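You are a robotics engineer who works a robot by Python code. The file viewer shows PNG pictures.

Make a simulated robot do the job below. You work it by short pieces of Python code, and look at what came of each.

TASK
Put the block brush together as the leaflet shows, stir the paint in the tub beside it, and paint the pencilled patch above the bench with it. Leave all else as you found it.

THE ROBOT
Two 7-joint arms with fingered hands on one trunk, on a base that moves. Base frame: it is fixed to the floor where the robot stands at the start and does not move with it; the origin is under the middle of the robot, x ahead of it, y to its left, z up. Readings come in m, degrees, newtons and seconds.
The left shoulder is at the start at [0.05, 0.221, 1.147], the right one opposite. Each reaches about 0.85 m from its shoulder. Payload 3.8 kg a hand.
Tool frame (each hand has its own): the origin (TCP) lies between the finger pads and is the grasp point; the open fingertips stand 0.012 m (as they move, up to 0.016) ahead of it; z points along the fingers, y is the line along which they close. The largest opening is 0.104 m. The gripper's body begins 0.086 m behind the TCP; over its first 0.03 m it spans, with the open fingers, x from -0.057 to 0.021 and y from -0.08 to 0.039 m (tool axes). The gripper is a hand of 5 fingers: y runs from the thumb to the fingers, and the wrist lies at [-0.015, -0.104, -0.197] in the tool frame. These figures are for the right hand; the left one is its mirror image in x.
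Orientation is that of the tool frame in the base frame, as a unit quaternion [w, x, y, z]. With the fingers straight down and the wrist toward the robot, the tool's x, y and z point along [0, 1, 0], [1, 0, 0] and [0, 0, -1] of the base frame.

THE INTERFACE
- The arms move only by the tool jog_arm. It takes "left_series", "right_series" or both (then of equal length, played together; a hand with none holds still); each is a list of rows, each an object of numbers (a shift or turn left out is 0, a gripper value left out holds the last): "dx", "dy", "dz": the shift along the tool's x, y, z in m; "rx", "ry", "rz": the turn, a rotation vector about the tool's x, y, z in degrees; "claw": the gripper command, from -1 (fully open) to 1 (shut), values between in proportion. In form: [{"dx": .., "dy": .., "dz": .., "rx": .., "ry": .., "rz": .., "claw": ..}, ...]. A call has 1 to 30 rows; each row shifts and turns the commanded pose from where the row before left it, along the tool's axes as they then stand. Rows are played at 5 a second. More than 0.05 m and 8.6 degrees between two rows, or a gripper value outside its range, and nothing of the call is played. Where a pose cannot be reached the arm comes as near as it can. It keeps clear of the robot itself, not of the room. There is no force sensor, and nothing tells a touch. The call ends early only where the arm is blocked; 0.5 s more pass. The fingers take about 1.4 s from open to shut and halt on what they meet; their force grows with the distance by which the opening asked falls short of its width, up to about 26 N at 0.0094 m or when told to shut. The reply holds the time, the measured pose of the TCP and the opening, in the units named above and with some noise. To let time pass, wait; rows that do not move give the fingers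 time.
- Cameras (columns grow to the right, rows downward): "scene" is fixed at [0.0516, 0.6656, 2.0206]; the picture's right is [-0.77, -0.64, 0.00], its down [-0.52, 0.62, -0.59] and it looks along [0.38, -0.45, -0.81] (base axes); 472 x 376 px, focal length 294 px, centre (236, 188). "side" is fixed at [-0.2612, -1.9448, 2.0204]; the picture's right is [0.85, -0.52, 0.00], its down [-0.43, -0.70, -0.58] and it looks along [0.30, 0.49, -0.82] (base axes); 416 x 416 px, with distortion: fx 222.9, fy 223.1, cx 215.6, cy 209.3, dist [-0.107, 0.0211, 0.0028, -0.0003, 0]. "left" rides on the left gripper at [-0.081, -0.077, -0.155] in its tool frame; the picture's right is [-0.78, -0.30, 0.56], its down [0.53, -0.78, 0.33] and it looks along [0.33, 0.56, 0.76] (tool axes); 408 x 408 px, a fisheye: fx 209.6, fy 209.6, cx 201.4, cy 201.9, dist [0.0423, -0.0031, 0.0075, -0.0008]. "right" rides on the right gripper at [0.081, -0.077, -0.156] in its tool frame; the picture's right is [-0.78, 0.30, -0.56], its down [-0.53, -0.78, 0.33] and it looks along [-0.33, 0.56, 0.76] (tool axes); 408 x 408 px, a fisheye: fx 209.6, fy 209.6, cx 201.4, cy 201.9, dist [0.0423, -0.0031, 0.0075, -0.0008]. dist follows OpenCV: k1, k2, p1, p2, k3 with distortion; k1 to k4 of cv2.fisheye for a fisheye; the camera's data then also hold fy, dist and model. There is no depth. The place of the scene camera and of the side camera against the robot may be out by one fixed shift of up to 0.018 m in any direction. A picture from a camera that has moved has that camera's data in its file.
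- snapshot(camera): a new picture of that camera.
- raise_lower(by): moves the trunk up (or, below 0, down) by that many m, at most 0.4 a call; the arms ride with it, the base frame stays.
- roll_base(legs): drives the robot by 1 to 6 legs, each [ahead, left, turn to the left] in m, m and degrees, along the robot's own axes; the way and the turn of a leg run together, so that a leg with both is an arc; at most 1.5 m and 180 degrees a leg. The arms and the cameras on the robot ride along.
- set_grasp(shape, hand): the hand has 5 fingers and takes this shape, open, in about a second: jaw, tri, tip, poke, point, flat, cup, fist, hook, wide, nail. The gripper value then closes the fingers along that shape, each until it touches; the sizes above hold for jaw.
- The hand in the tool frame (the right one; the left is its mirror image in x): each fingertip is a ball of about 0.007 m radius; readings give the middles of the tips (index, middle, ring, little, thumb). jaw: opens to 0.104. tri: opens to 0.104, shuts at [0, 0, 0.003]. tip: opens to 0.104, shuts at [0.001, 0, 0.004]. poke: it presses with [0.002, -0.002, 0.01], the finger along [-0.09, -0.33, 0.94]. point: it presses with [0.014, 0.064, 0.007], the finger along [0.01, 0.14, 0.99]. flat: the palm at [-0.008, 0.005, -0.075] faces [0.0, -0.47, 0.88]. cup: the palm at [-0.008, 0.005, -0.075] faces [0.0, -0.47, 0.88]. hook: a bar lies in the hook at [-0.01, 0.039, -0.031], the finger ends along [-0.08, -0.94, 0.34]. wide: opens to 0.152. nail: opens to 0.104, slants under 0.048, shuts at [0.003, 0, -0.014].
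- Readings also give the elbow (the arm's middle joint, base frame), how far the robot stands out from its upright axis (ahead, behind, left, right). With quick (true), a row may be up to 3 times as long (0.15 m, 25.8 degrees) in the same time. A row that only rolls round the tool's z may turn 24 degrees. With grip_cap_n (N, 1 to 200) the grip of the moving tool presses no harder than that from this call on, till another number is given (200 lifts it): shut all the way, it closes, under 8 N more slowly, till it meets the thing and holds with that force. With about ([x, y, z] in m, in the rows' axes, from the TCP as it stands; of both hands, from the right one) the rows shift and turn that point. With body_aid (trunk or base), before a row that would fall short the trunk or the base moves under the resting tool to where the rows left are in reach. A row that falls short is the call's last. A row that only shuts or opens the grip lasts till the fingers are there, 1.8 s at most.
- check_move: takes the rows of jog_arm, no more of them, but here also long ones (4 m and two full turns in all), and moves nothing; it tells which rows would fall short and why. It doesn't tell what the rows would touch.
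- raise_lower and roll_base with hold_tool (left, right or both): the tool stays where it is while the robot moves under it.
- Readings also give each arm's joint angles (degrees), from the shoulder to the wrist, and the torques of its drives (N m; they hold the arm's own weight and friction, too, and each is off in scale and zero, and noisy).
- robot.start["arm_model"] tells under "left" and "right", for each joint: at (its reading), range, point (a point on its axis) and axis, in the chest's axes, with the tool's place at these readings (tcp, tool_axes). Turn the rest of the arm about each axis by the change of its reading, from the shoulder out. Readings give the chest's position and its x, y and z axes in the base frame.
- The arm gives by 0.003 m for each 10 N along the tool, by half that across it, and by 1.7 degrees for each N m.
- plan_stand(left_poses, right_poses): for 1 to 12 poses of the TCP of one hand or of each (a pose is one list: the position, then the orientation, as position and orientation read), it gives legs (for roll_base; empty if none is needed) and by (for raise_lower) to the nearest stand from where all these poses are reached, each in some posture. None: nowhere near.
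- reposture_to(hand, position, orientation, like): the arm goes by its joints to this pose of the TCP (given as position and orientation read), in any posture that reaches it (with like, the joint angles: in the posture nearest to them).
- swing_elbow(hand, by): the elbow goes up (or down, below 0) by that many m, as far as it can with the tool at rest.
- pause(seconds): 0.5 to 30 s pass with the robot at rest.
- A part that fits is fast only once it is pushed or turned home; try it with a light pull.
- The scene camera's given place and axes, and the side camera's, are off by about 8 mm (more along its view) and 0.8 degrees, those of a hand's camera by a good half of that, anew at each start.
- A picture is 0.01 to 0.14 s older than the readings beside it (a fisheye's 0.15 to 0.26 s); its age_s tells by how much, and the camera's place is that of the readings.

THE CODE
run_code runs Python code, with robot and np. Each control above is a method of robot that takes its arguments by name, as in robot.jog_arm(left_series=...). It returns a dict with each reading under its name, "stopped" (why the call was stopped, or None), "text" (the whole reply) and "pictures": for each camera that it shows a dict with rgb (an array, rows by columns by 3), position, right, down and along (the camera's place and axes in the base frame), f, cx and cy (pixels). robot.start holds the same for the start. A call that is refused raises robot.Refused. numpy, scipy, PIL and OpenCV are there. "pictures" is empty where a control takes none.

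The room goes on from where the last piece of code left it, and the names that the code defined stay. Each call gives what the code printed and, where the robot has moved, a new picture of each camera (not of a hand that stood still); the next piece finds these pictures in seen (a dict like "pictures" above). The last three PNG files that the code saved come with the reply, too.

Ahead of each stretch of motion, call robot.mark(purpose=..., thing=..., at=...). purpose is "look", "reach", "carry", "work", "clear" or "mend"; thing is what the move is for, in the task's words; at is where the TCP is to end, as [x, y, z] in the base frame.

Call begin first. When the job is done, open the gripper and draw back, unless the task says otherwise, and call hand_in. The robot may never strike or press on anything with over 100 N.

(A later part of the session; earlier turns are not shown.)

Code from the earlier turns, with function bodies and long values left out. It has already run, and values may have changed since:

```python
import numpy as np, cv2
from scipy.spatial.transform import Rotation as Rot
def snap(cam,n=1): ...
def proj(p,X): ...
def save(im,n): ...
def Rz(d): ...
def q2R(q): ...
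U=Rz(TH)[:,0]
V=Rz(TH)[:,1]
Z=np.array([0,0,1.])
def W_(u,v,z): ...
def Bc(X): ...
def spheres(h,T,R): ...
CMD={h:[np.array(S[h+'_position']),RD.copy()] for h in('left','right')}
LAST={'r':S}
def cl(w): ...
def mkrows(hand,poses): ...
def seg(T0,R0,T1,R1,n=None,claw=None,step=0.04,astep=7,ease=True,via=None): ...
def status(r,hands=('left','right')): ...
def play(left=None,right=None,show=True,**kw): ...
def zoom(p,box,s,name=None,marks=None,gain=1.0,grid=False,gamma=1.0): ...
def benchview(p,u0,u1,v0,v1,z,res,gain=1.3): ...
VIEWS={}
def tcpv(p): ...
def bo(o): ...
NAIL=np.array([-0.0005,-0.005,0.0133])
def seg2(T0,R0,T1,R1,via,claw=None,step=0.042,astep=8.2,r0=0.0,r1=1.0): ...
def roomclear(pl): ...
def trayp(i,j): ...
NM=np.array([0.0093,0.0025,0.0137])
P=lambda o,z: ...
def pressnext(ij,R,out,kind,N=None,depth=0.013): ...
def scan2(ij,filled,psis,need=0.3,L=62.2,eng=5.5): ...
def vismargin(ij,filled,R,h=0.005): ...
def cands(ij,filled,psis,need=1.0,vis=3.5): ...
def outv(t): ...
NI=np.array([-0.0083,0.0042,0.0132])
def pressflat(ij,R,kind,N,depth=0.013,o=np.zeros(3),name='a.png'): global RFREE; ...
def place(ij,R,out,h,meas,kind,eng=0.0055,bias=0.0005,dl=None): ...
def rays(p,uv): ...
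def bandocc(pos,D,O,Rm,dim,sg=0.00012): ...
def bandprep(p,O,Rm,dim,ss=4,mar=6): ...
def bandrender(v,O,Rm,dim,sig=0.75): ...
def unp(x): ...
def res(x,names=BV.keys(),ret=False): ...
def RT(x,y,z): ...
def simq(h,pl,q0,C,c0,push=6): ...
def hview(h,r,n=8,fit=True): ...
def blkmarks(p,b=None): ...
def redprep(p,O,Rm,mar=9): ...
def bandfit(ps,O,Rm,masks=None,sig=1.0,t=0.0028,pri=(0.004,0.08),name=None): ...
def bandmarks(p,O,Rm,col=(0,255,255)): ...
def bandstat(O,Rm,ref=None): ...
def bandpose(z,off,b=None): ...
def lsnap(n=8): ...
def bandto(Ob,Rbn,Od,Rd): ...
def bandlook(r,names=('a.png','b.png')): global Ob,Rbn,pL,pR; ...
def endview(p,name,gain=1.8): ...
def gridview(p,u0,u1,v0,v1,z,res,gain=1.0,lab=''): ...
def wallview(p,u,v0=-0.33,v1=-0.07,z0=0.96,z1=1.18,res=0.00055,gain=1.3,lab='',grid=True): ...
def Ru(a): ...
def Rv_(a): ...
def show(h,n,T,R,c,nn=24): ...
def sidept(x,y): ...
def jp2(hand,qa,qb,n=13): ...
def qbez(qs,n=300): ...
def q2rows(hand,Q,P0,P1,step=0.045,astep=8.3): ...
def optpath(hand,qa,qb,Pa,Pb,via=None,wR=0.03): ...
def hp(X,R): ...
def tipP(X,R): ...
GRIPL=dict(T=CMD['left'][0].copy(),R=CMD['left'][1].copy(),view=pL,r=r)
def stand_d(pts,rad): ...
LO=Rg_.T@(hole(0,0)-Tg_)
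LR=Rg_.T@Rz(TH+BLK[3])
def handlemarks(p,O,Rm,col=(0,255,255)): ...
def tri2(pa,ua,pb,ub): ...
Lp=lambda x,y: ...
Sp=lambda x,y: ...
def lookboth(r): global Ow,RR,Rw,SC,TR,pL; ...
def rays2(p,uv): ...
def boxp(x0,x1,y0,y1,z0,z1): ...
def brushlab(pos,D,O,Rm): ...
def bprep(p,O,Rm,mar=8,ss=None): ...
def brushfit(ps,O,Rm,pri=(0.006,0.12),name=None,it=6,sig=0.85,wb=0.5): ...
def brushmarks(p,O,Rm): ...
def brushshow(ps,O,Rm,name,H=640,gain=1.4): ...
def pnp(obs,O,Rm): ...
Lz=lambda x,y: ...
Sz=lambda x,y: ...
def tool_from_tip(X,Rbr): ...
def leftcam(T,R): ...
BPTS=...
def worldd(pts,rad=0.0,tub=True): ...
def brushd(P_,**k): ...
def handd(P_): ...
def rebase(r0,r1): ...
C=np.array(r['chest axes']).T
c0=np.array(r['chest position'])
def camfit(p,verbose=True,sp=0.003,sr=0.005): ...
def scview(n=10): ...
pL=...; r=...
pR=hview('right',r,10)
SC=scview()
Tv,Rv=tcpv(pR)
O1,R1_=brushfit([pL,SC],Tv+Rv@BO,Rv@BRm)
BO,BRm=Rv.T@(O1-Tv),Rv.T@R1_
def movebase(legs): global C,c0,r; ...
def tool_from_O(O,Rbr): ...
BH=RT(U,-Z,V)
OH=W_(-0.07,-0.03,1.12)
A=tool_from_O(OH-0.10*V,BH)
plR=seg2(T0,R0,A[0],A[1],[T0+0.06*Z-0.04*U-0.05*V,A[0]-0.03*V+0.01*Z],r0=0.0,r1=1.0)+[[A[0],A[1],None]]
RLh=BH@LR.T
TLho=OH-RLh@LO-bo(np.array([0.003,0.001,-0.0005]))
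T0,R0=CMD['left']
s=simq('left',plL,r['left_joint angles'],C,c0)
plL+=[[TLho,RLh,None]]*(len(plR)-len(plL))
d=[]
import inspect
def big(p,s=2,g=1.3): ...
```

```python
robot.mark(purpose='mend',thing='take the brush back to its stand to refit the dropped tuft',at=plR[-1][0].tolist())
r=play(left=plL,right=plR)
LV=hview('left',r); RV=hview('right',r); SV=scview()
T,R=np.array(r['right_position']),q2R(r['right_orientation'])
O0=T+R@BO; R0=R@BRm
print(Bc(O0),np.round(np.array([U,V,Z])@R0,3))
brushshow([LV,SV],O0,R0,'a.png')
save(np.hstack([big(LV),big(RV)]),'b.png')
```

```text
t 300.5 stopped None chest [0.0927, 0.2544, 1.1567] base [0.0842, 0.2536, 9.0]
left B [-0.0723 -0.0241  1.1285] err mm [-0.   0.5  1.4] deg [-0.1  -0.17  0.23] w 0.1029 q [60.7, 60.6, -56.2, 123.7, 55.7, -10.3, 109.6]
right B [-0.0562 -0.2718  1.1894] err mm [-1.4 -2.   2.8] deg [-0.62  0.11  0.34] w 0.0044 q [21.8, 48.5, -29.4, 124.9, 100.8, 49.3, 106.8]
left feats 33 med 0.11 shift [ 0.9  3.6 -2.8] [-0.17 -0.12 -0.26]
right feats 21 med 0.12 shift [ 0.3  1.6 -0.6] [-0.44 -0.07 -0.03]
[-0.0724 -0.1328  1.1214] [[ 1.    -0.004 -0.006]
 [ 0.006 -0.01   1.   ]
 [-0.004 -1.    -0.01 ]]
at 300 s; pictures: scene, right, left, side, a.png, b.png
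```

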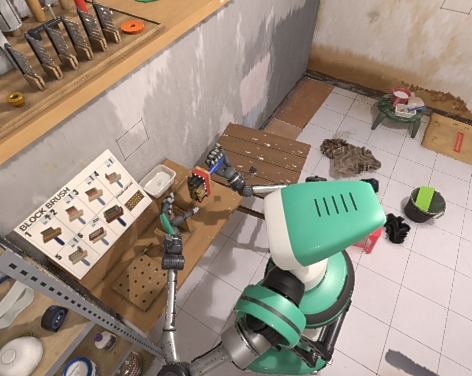

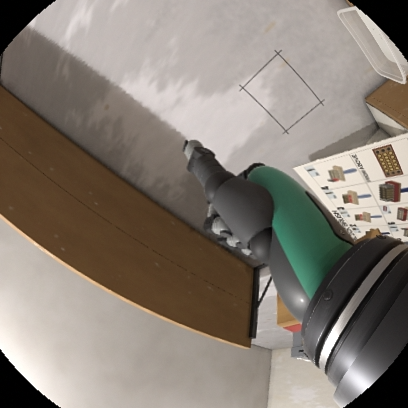

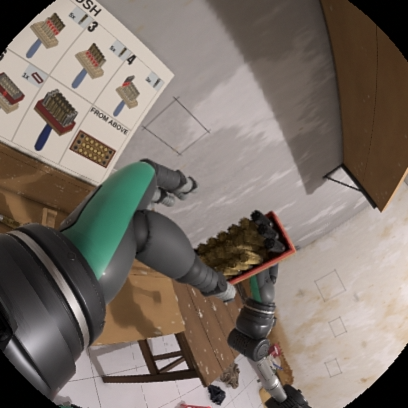

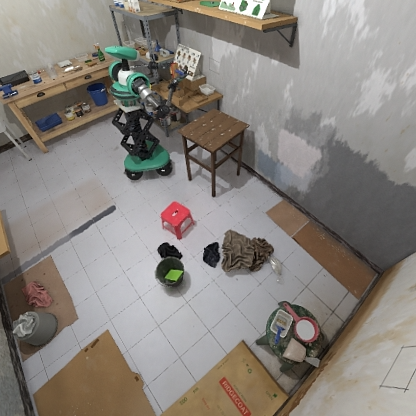

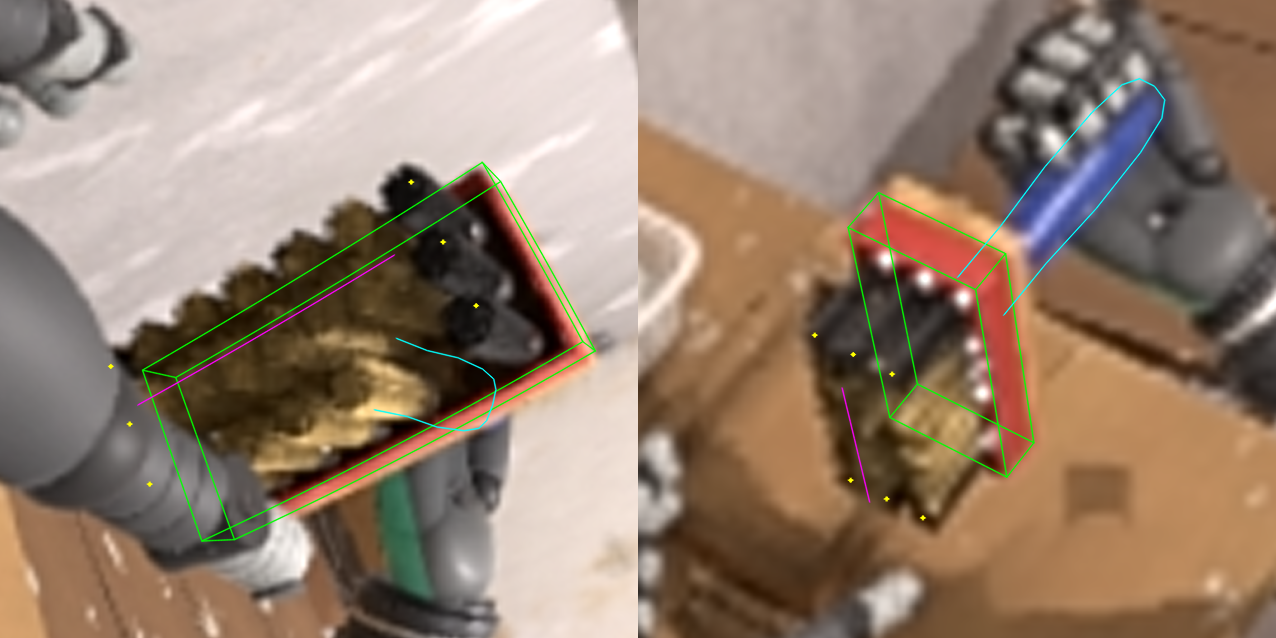

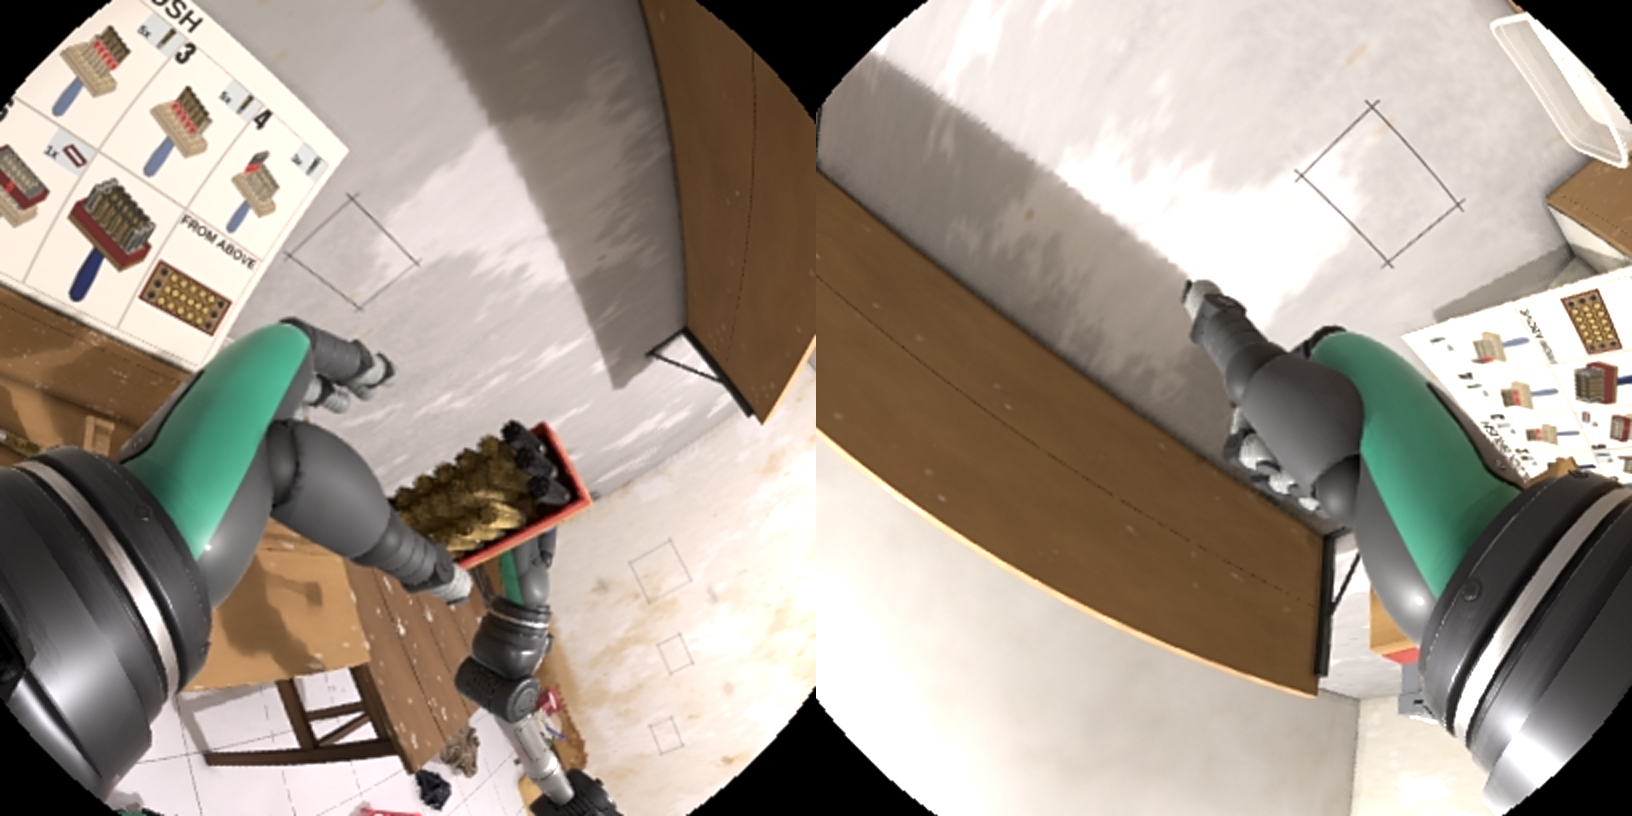

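```python
O1,R1=brushfit([LV,SV],O0,R0)
print(Bc(O1),np.round(np.array([U,V,Z])@R1,3))
brushshow([LV,SV],O1,R1,'a.png')
TL_,RL_=tcpv(LV); print('left tcp vis',Bc(TL_), 'read',Bc(LV['T']))
print('brush in left (vis)',np.round(RL_.T@(O1-TL_)*1000,1),np.round(RL_.T@R1,3))
print('LO',LO,np.round(LR,3))
print(GRIPL.keys(), Bc(GRIPL['T']), np.round(np.array([U,V,Z])@GRIPL['R'],3))
print(np.round(np.array(r['left_fingertips'])*1000,1))
save(zoom(LV,(185,190,315,300),8,None,gain=2.2,gamma=0.8),'b.png')
```

```text
brushfit it 5 moved [ 0.8 -0.2 -3.1] [ 0.9 -0.7  1.5] sd [0.2 0.5 0.1] [0.3 0.2 0.3]
[-0.0716 -0.1332  1.1183] [[ 0.999  0.01  -0.031]
 [ 0.031  0.004  0.999]
 [ 0.01  -1.     0.004]]
left tcp vis [-0.0716 -0.0204  1.1265] read [-0.0723 -0.0241  1.1285]
brush in left (vis) [  8.2  -0.3 112.8] [[-0.006  1.    -0.004]
 [ 1.     0.006 -0.029]
 [-0.029 -0.005 -1.   ]]
LO [ 0.0066 -0.0007  0.0064] [[-0.001  1.     0.002]
 [ 1.     0.001  0.003]
 [ 0.003  0.002 -1.   ]]
dict_keys(['T', 'R', 'view', 'r']) [ 0.0028 -0.0046  0.9716] [[-0.008  1.     0.   ]
 [ 1.     0.008  0.   ]
 [ 0.     0.    -1.   ]]
[[ -5.6  57.3   3.3]
 [ 11.6  59.3   4.2]
 [ 28.4  58.6   0. ]
 [ 43.6  56.9 -18.5]
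 [ -0.3 -60.4   1.7]]
at 300 s; pictures: a.png, b.png
```

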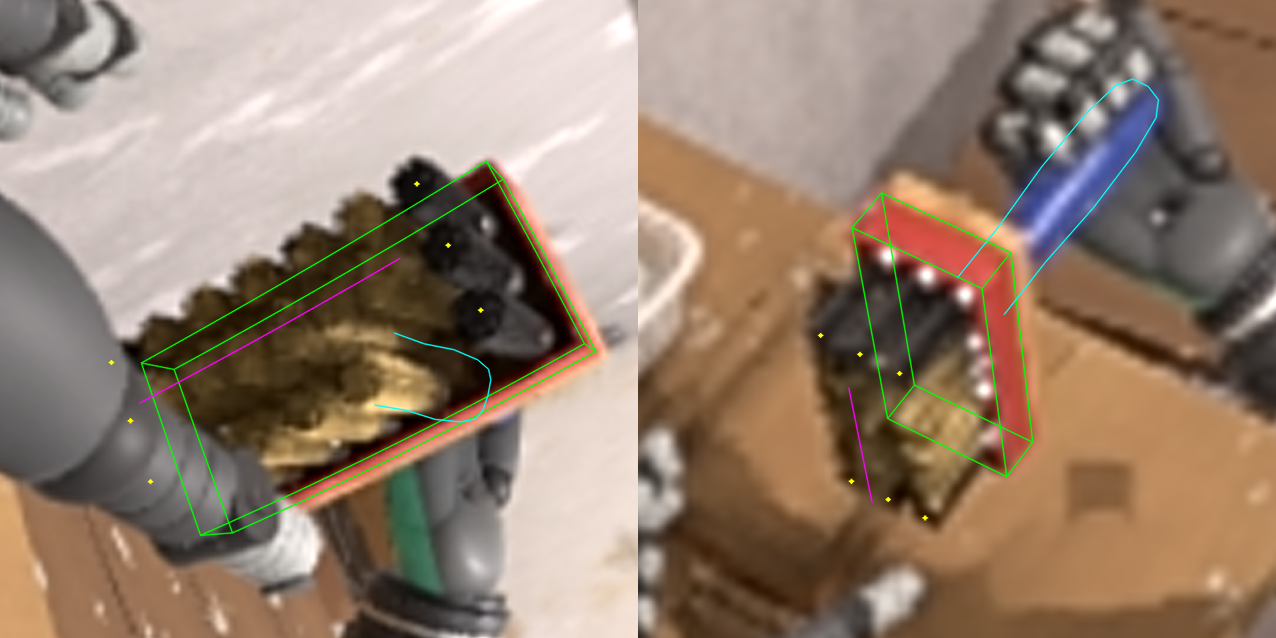

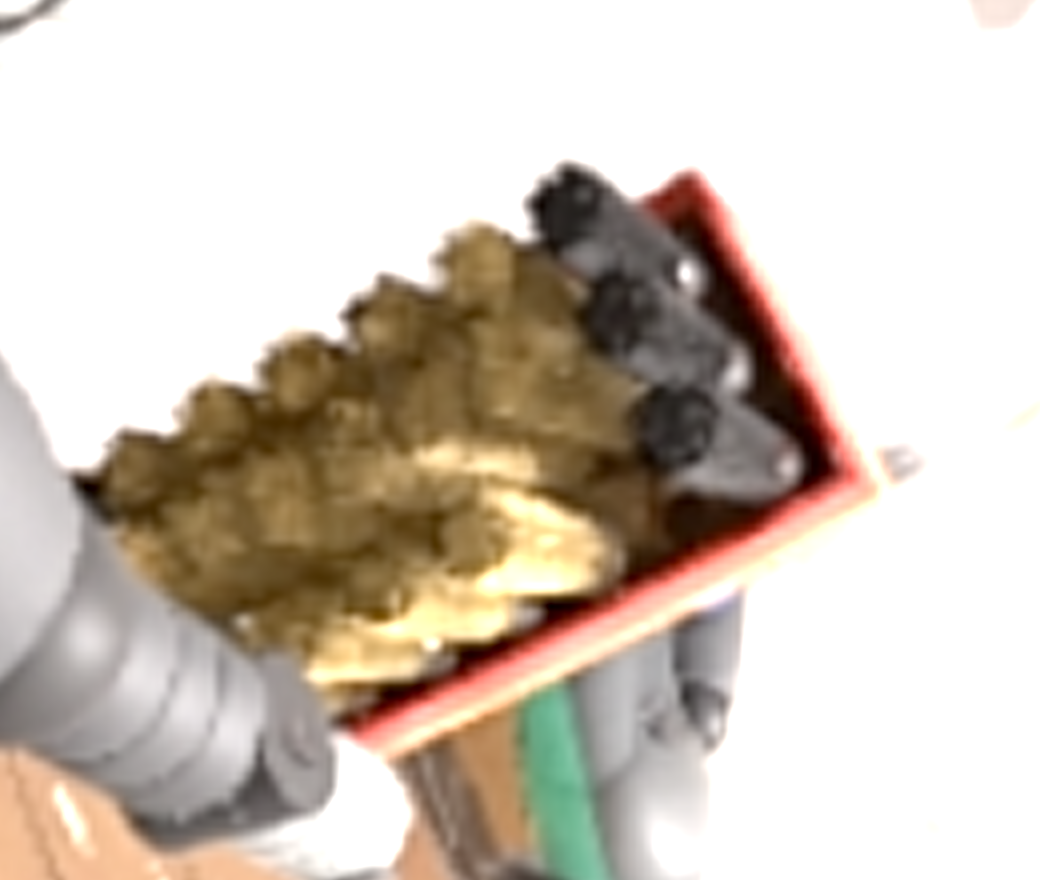

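```python
def holesm(p,O,Rm,z,rows=(-1,0,1),col=(0,255,255)):
    return [(proj(p,O+np.array([(0.018*i,0.0165*j,z) for i in rows for j in range(-3,4)])@Rm.T),col)]
SV=scview(30)
uv=proj(SV,O1+R1[:,2]*0.02); x,y=uv
a=zoom(SV,(x-22,y-22,x+22,y+22),18,None,gain=1.2); b=zoom(SV,(x-22,y-22,x+22,y+22),18,None,gain=1.2,marks=holesm(SV,O1,R1,0.014,(-1,))+holesm(SV,O1,R1,0.05,(-1,),(255,0,255)))
save(np.hstack([a,b]),'a.png')
LV2=hview('left',r,20)
save(zoom(LV2,(185,190,315,300),8,None,gain=1.8,gamma=0.8,marks=holesm(LV2,O1,R1,0.014,(-1,))+holesm(LV2,O1,R1,0.05,(-1,1),(255,0,255))+holesm(LV2,O1,R1,0.0595,(0,),(0,255,0))),'b.png')
print([k for k in VIEWS])
```

```text
left feats 33 med 0.11 shift [ 0.9  3.6 -2.8] [-0.17 -0.12 -0.26]
['l0', 'r0', 'l1', 'r1', 'l2', 'r2', 's0', 'l3', 'r3', 'l4', 'l5', 'l6', 'l9', 'l11', 'rN', 'lN', 'rB', 'lB', 'rP', 'lW', 'lT', 'rT']
at 300 s; pictures: a.png, b.png
```

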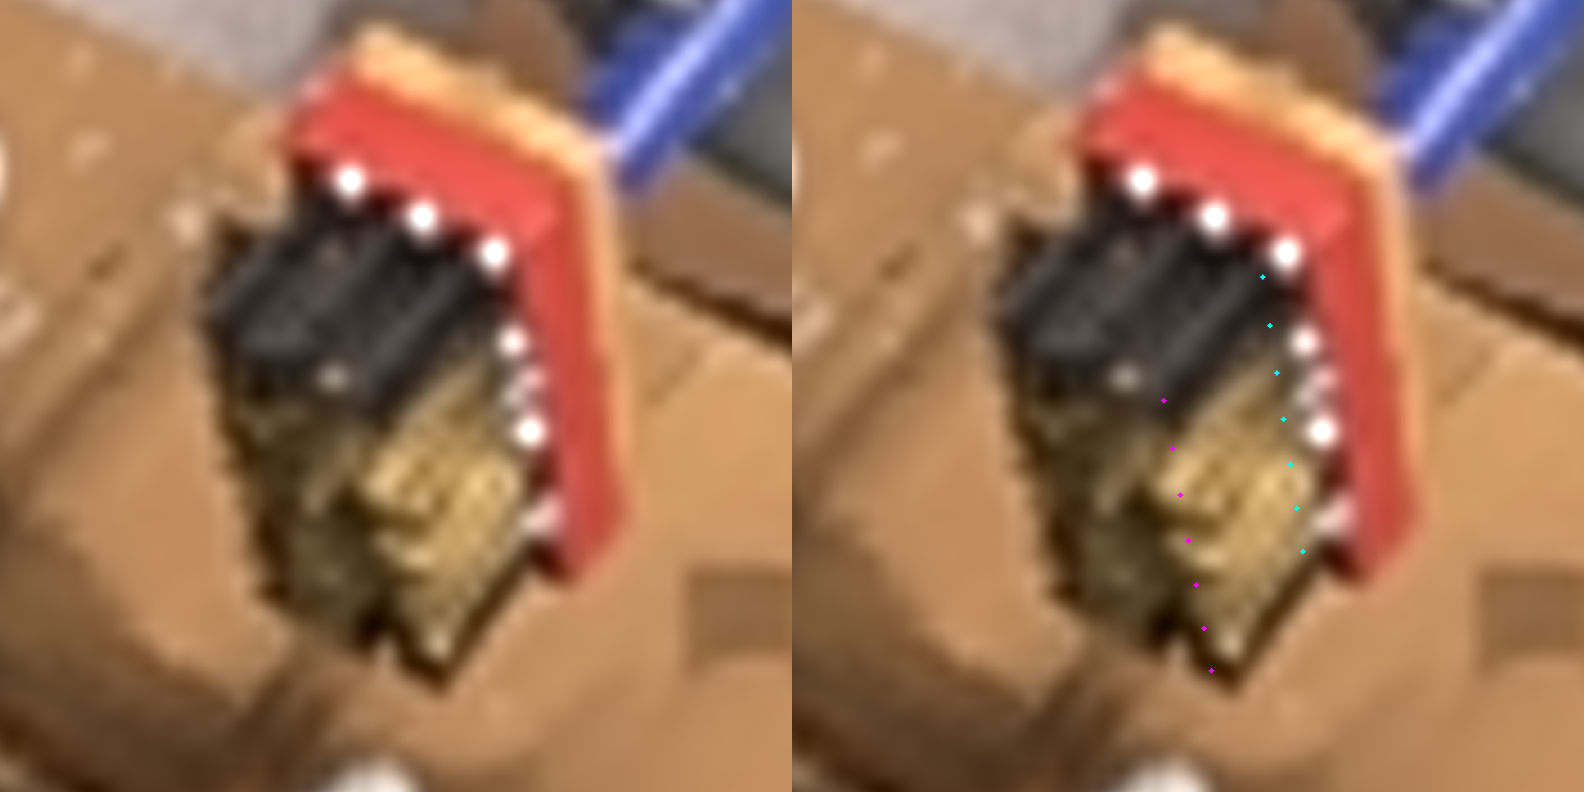

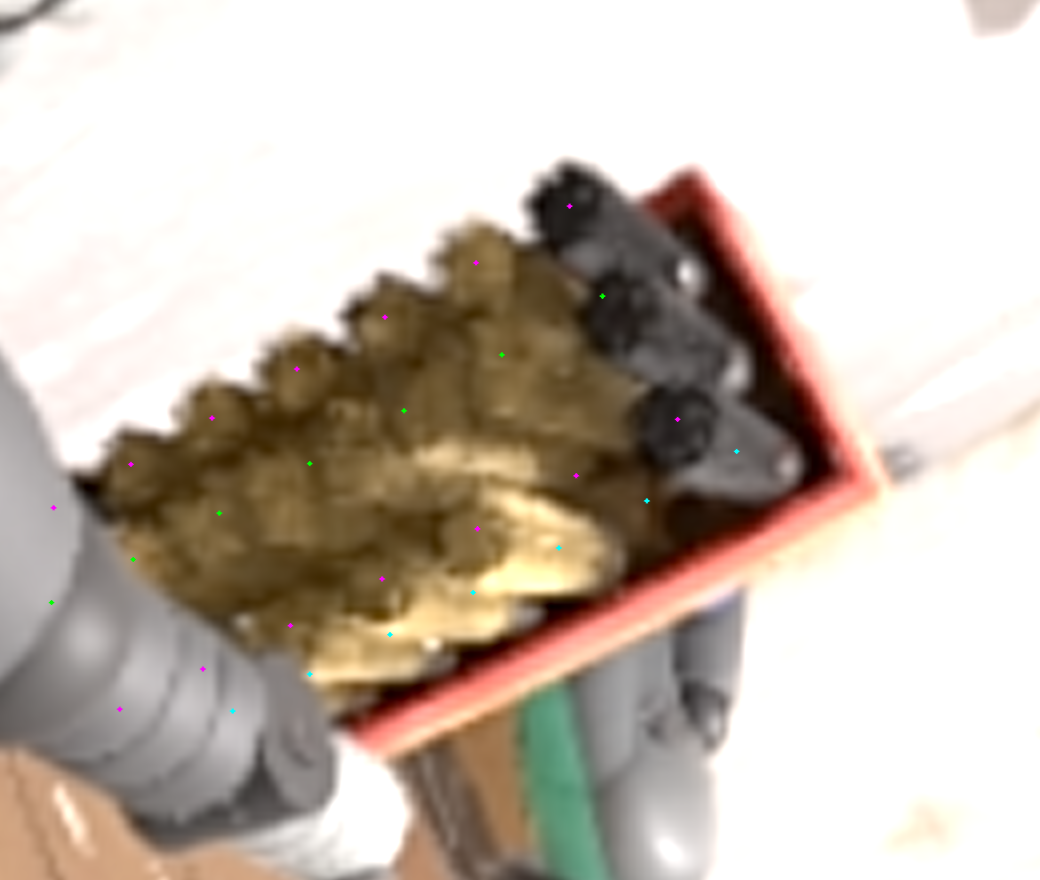

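```python
GAP=(-1,-2)
Od=TL_+RL_@LO; Rd=RL_@LR
dR=Rd@R1.T; print(np.round(Rot.from_matrix(dR).as_rotvec(degrees=True),2), np.round(Bc(Od)-Bc(O1),4))
T,R=CMD['right']; Tm=np.array(r['right_position'])
Tn=Od+dR@(Tm-O1)-(Tm-T); Rn=dR@R
pl=seg(T,R,Tn,Rn,n=4); pl+=[[Tn,Rn,None]]
TLc,RLc=CMD['left']; pll=[[TLc,RLc,None]]*2+[[TLc,RLc,cl(0.086)]]+[[TLc,RLc,None]]*2
print(robot.check_move(right_series=mkrows('right',pl))['text'][:300])
robot.mark(purpose='mend',thing='pass the brush to the left hand',at=Tn.tolist())
r=play(left=pll,right=pl)
LV=hview('left',r); SV=scview()
TL_,RL_=tcpv(LV)
O2,R2=brushfit([LV,SV],TL_+RL_@LO,RL_@LR)
print('brush in left (vis)',np.round(RL_.T@(O2-TL_)*1000,1),np.round(RL_.T@R2,3))
brushshow([LV,SV],O2,R2,'a.png')
save(np.hstack([big(LV),big(GRIPL['view'])]),'b.png')
```

```text
[-0.41  0.25 -1.8 ] [-0.0007  0.1064  0.0016]
every row is in reach
right fingertips at the last pose, as now bent (base frame): [[0.588, 0.195, 1.141], [0.586, 0.212, 1.141], [0.584, 0.228, 1.141], [0.584, 0.245, 1.142], [0.645, 0.156, 1.138]]
t 302.0 stopped None chest [0.0926, 0.2532, 1.1576] base [0.0842, 0.2536, 9.0]
left B [-0.073  -0.0243  1.1287] err mm [-0.7  0.3  1.6] deg [-0.09 -0.29  0.11] w 0.0834 q [60.6, 60.6, -56.3, 123.7, 55.6, -10.1, 109.6]
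right B [-0.0611 -0.1661  1.1912] err mm [-1.6 -2.7  2.2] deg [-0.8   0.01  0.  ] w 0.004 q [29.7, 29.8, -42.0, 121.5, 97.5, 52.4, 88.8]
left feats 32 med 0.12 shift [ 1.2  3.5 -2.7] [-0.02 -0.07 -0.14]
brushfit it 4 moved [-1.8  1.2 -0.3] [-0.5 -0.7 -0.4] sd [0.1 0.2 0.1] [0.2 0.1 0.2]
brush in left (vis) [ 6.9 -2.3  4.9] [[-0.012  1.     0.012]
 [ 1.     0.012  0.009]
 [ 0.009  0.012 -1.   ]]
at 302 s; pictures: scene, right, left, side, a.png, b.png
```

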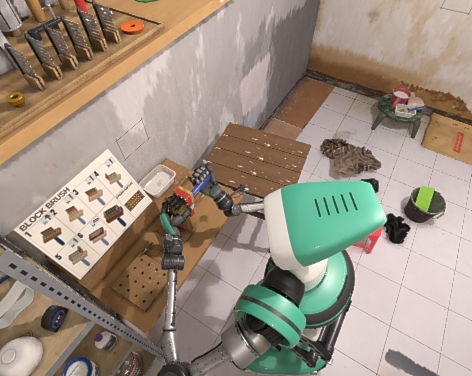

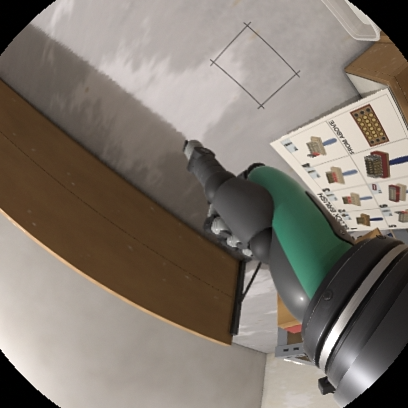

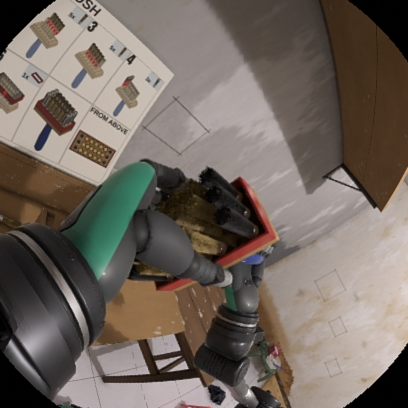

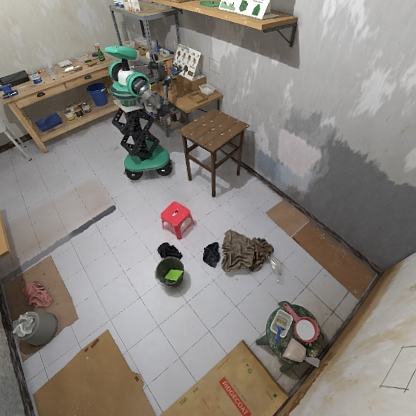

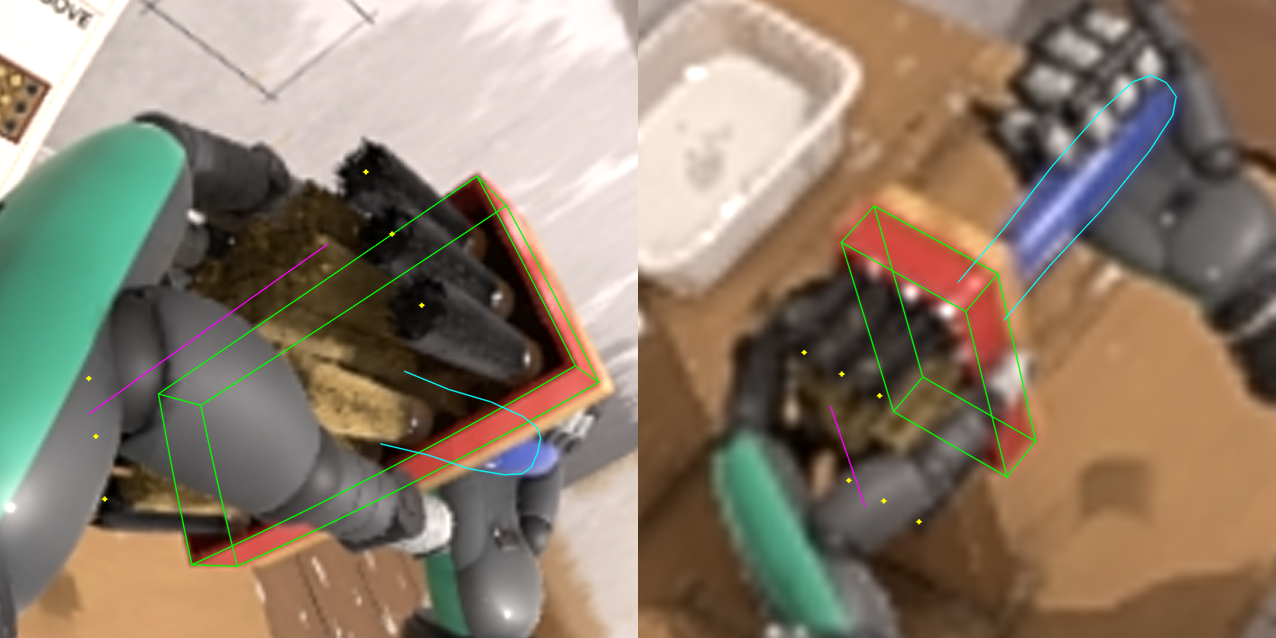

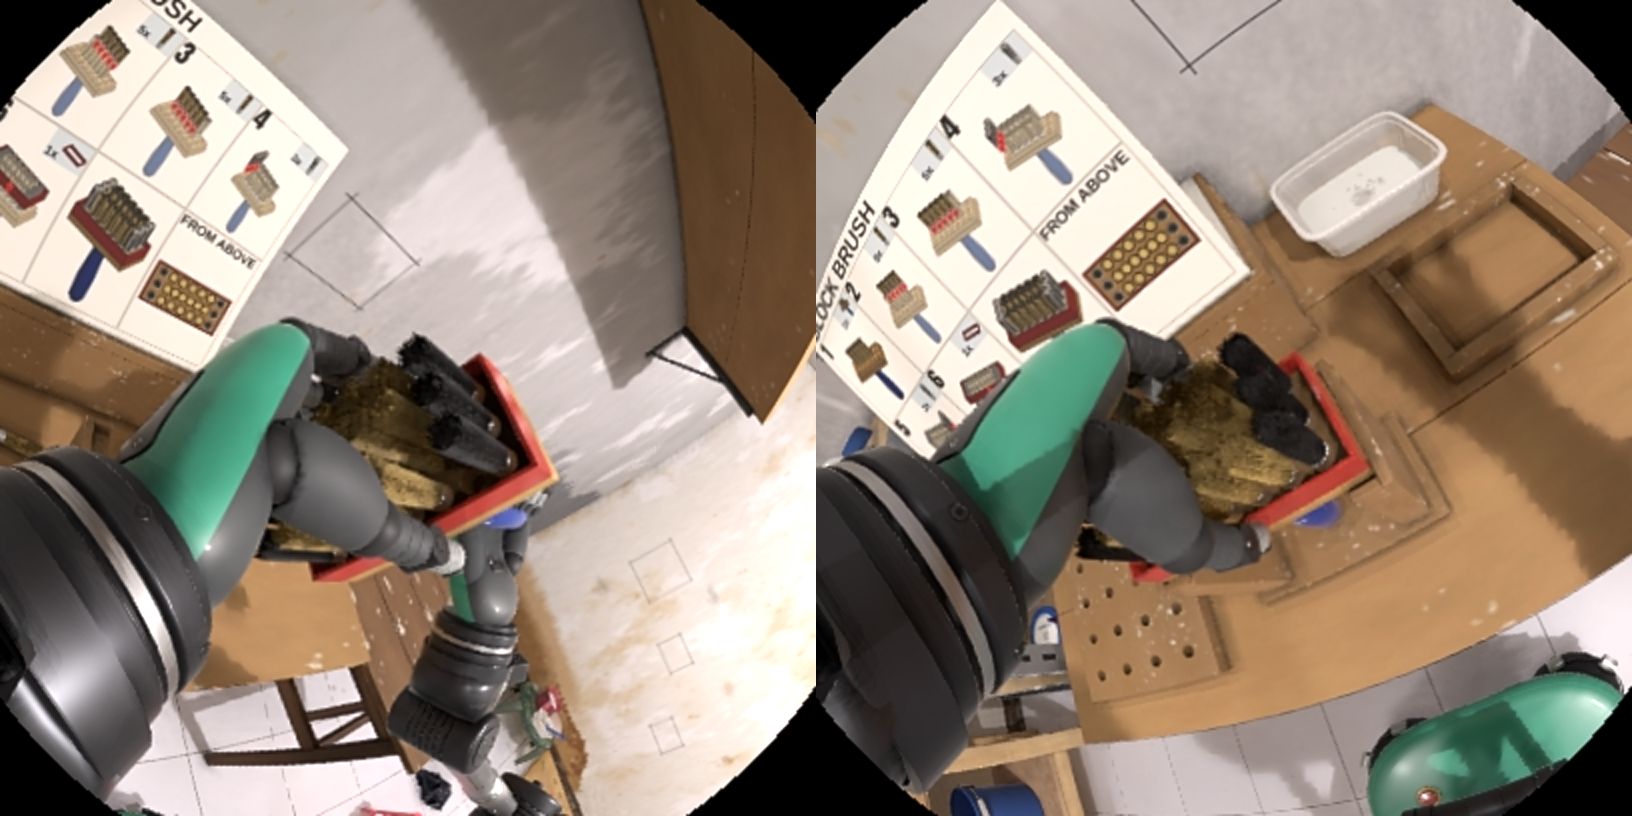

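```python
TLc,RLc=CMD['left']
Tn=TLc+RLc@np.array([0,-0.0012,-0.001])
robot.mark(purpose='mend',thing='grip the brush by its band',at=Tn.tolist())
r=play(left=[[Tn,RLc,cl(0.066)],[Tn,RLc,cl(0.049)],[Tn,RLc,None],[Tn,RLc,None]],grip_cap_n=200)
print(np.round(np.array(r['left_fingertips'])*1000,1)); print(np.round(np.array(GRIPL['r']['left_fingertips'])*1000,1),GRIPL['r']['left_gripper_width'])
LV=hview('left',r); SV=scview()
TL_,RL_=tcpv(LV)
O2,R2=brushfit([LV,SV],TL_+RL_@LO,RL_@LR)
print('brush in left (vis)',np.round(RL_.T@(O2-TL_)*1000,1),np.round(RL_.T@R2,3))
save(np.hstack([big(LV),big(GRIPL['view'])]),'b.png')
for d in (0.02,0.06,0.1,0.14,0.155): print(d,np.round((BO-BRm[:,2]*d)*1000,1))
print(np.round(np.array(r['right_fingertips'])*1000,1))
```

```text
t 304.7 stopped None chest [0.0927, 0.2531, 1.1576] base [0.0842, 0.2536, 9.0]
left B [-0.0736 -0.0229  1.1265] err mm [-0.1  0.7 -0.6] deg [-0.09 -0.29  0.34] w 0.0535 q [59.9, 60.6, -55.7, 123.9, 55.0, -10.3, 109.9]
[[ -5.6  33.3   3.5]
 [ 10.9  33.2   4.3]
 [ 27.   33.6  -0.1]
 [ 42.5  39.5 -11.4]
 [ -0.6 -36.3   2.4]]
[[ -5.8  32.9   4.3]
 [ 11.3  32.9   3.8]
 [ 28.1  32.6  -0.3]
 [ 41.9  40.2 -12. ]
 [ -0.6 -36.5   3.8]] 0.0533
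left feats 34 med 0.11 shift [ 0.9  3.  -1.1] [-0.07 -0.15 -0.28]
brushfit it 5 moved [0.1 1.3 0.7] [-0.7 -0.8 -1.2] sd [0.1 0.2 0.1] [0.2 0.1 0.2]
brush in left (vis) [ 5.9 -0.4  5.1] [[-0.013  1.     0.016]
 [ 1.     0.013  0.024]
 [ 0.024  0.017 -1.   ]]
0.02 [-118.    -3.9  -71.2]
0.06 [-78.1  -2.3 -70.2]
0.1 [-38.1  -0.8 -69.3]
0.14 [  1.9   0.7 -68.3]
0.155 [ 16.8   1.3 -67.9]
[[  7.8  -4.9 -53.1]
 [ -9.5  -5.4 -51.4]
 [-27.1  -7.  -52.6]
 [-43.2  -4.3 -51.4]
 [ 51.3  48.5 -41.7]]
at 305 s; pictures: scene, left, side, b.png
```

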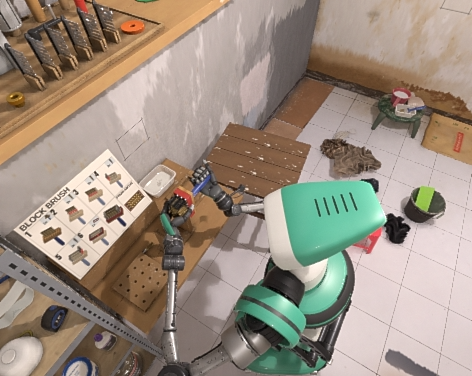

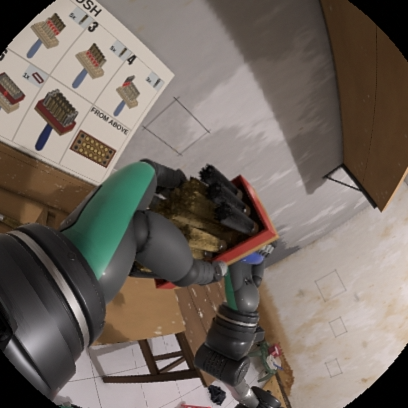

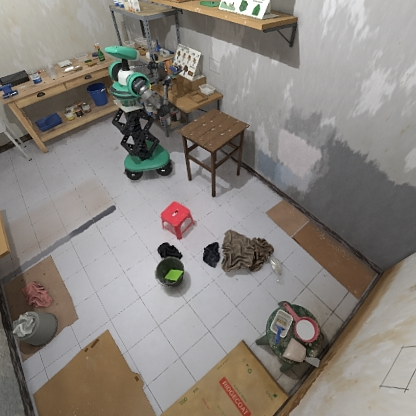

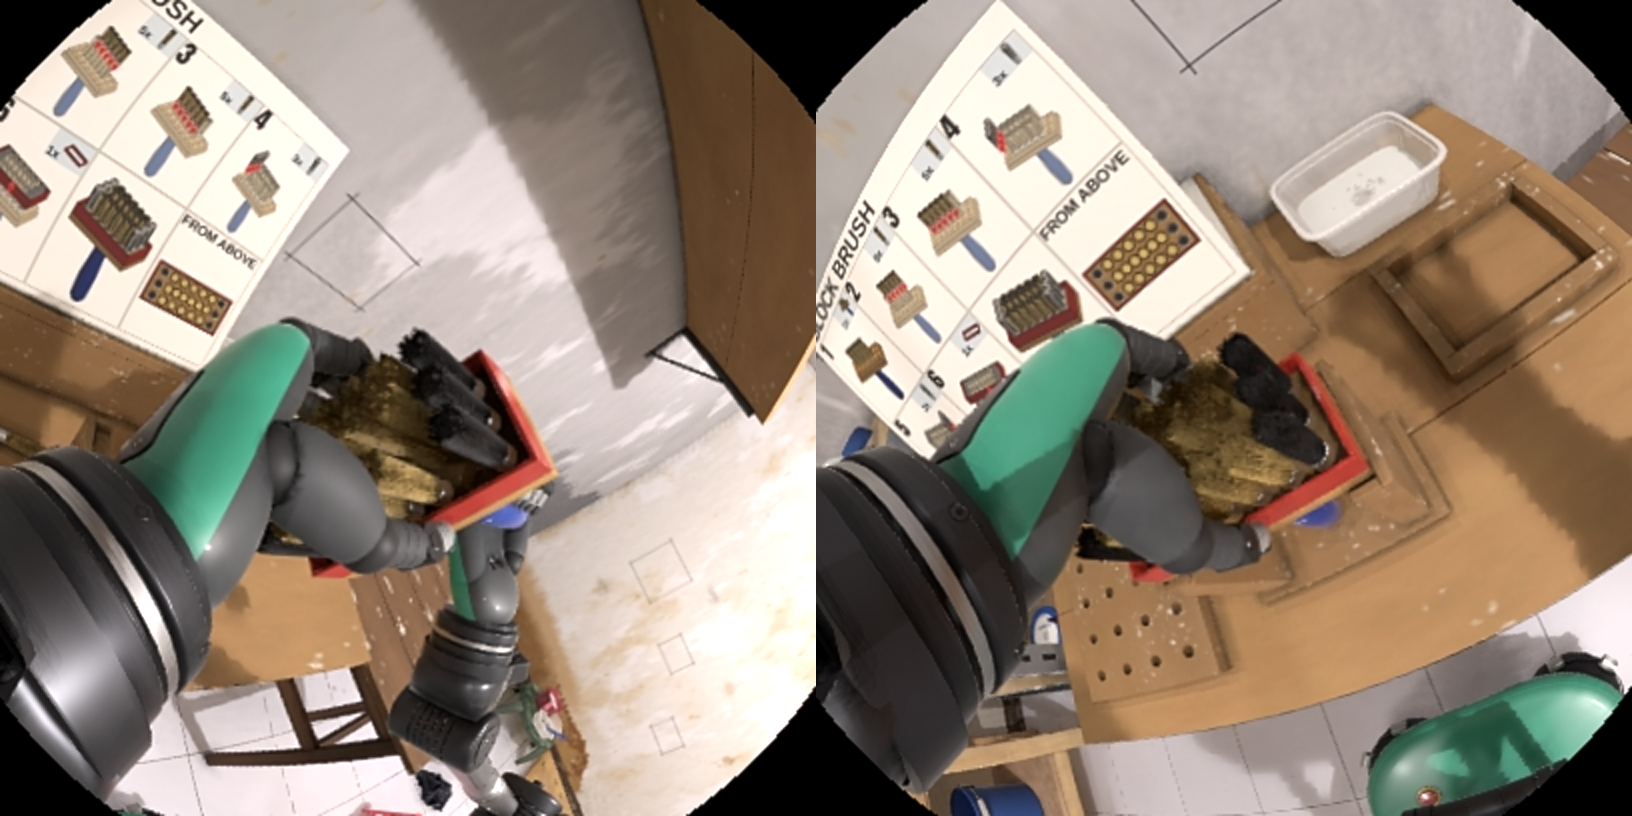

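```python
import types
fs=[k for k,v in globals().items() if isinstance(v,types.FunctionType)]
print(fs)
for k in ['r3','rN','rB','rP','rT','lT','lN']:
    p=VIEWS[k]; print(k,np.round(Bc(p['T']),3),np.round(np.array([U,V,Z])@p['R'],2).tolist(),'cam',np.round(Bc(p['position']),3))
print('NAIL',NAIL,NI,NM)
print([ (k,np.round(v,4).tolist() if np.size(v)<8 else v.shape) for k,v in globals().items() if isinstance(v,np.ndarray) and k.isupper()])
```

```text
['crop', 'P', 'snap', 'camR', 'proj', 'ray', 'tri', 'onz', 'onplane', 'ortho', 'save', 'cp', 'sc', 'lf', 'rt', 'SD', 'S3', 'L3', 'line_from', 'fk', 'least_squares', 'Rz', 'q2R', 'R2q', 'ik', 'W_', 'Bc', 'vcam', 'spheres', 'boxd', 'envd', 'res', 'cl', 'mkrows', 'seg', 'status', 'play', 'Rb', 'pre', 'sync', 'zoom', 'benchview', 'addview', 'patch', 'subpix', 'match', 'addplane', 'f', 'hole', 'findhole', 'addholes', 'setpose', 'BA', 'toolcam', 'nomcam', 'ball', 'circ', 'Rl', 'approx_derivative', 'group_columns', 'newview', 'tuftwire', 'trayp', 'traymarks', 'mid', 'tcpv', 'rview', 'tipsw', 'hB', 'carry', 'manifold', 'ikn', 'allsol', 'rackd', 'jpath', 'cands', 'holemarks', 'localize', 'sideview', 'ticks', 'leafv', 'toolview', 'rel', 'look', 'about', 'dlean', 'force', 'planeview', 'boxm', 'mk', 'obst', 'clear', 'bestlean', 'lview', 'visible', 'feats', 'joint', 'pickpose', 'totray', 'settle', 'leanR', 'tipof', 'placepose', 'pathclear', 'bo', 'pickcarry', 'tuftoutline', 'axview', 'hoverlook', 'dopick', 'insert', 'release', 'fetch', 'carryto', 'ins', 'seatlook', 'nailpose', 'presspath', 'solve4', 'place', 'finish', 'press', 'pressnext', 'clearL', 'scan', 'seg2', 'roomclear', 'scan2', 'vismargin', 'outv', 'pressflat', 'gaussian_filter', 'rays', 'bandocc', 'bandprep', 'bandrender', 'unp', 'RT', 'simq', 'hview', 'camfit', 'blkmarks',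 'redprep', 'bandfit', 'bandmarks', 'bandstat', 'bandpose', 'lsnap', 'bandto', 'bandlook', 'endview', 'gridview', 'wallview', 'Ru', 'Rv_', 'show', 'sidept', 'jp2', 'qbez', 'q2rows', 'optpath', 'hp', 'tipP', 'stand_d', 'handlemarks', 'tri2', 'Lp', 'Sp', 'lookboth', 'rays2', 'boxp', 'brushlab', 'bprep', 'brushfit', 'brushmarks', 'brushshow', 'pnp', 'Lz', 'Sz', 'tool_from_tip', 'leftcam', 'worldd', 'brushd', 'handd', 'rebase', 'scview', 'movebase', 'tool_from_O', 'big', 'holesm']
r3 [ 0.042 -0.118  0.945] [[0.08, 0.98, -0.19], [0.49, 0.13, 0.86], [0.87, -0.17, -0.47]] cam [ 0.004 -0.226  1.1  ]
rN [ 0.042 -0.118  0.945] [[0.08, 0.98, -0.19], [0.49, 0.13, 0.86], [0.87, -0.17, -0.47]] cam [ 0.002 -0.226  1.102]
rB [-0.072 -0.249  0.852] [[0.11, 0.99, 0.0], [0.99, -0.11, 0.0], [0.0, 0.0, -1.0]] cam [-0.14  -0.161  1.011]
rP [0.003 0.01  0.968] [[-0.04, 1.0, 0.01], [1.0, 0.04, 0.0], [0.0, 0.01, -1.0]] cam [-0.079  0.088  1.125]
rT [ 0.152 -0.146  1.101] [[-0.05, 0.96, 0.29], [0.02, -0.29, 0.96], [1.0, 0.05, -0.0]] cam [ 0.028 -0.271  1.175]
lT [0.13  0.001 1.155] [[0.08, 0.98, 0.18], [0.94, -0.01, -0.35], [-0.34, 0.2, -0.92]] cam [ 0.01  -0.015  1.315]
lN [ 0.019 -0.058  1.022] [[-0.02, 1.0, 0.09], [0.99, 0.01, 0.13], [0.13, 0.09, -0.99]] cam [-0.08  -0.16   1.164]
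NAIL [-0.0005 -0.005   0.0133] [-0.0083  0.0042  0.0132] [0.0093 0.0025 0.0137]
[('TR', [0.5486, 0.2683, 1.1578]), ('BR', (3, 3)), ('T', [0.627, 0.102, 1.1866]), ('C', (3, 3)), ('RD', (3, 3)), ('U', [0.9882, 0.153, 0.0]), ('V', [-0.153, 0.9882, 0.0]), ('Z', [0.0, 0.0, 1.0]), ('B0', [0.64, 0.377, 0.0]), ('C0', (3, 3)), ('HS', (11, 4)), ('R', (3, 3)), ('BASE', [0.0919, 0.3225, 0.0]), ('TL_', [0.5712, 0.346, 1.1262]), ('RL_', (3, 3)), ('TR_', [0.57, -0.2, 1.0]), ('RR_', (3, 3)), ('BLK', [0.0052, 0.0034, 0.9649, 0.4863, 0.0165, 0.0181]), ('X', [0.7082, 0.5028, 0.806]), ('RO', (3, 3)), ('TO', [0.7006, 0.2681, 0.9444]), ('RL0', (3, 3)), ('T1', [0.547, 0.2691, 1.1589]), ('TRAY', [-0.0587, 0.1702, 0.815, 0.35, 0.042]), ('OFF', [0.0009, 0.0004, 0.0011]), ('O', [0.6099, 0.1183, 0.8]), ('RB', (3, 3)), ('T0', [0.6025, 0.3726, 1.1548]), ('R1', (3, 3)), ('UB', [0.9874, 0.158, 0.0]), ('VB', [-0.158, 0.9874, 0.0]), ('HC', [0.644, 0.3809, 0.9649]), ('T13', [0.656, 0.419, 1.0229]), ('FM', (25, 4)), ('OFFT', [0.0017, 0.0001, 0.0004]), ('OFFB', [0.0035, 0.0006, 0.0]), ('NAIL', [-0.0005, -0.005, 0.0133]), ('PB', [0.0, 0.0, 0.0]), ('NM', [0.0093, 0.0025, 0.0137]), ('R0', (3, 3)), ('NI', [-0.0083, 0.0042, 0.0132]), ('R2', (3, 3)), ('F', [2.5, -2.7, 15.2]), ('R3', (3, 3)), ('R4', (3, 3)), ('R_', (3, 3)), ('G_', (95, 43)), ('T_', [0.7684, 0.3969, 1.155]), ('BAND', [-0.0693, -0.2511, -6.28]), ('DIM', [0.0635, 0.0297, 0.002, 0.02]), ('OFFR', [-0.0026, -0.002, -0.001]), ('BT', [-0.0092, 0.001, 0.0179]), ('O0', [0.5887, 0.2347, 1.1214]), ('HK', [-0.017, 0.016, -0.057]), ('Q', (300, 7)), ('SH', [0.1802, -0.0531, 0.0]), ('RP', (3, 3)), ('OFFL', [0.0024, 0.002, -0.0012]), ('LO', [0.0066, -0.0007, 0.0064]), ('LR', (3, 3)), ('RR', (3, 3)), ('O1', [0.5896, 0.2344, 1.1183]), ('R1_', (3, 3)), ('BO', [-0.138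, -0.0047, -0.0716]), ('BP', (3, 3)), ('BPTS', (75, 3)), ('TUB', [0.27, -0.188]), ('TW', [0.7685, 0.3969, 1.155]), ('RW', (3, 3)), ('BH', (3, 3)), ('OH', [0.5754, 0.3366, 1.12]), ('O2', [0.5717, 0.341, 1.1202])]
at 305 s; pictures: none, as the robot has not moved
```

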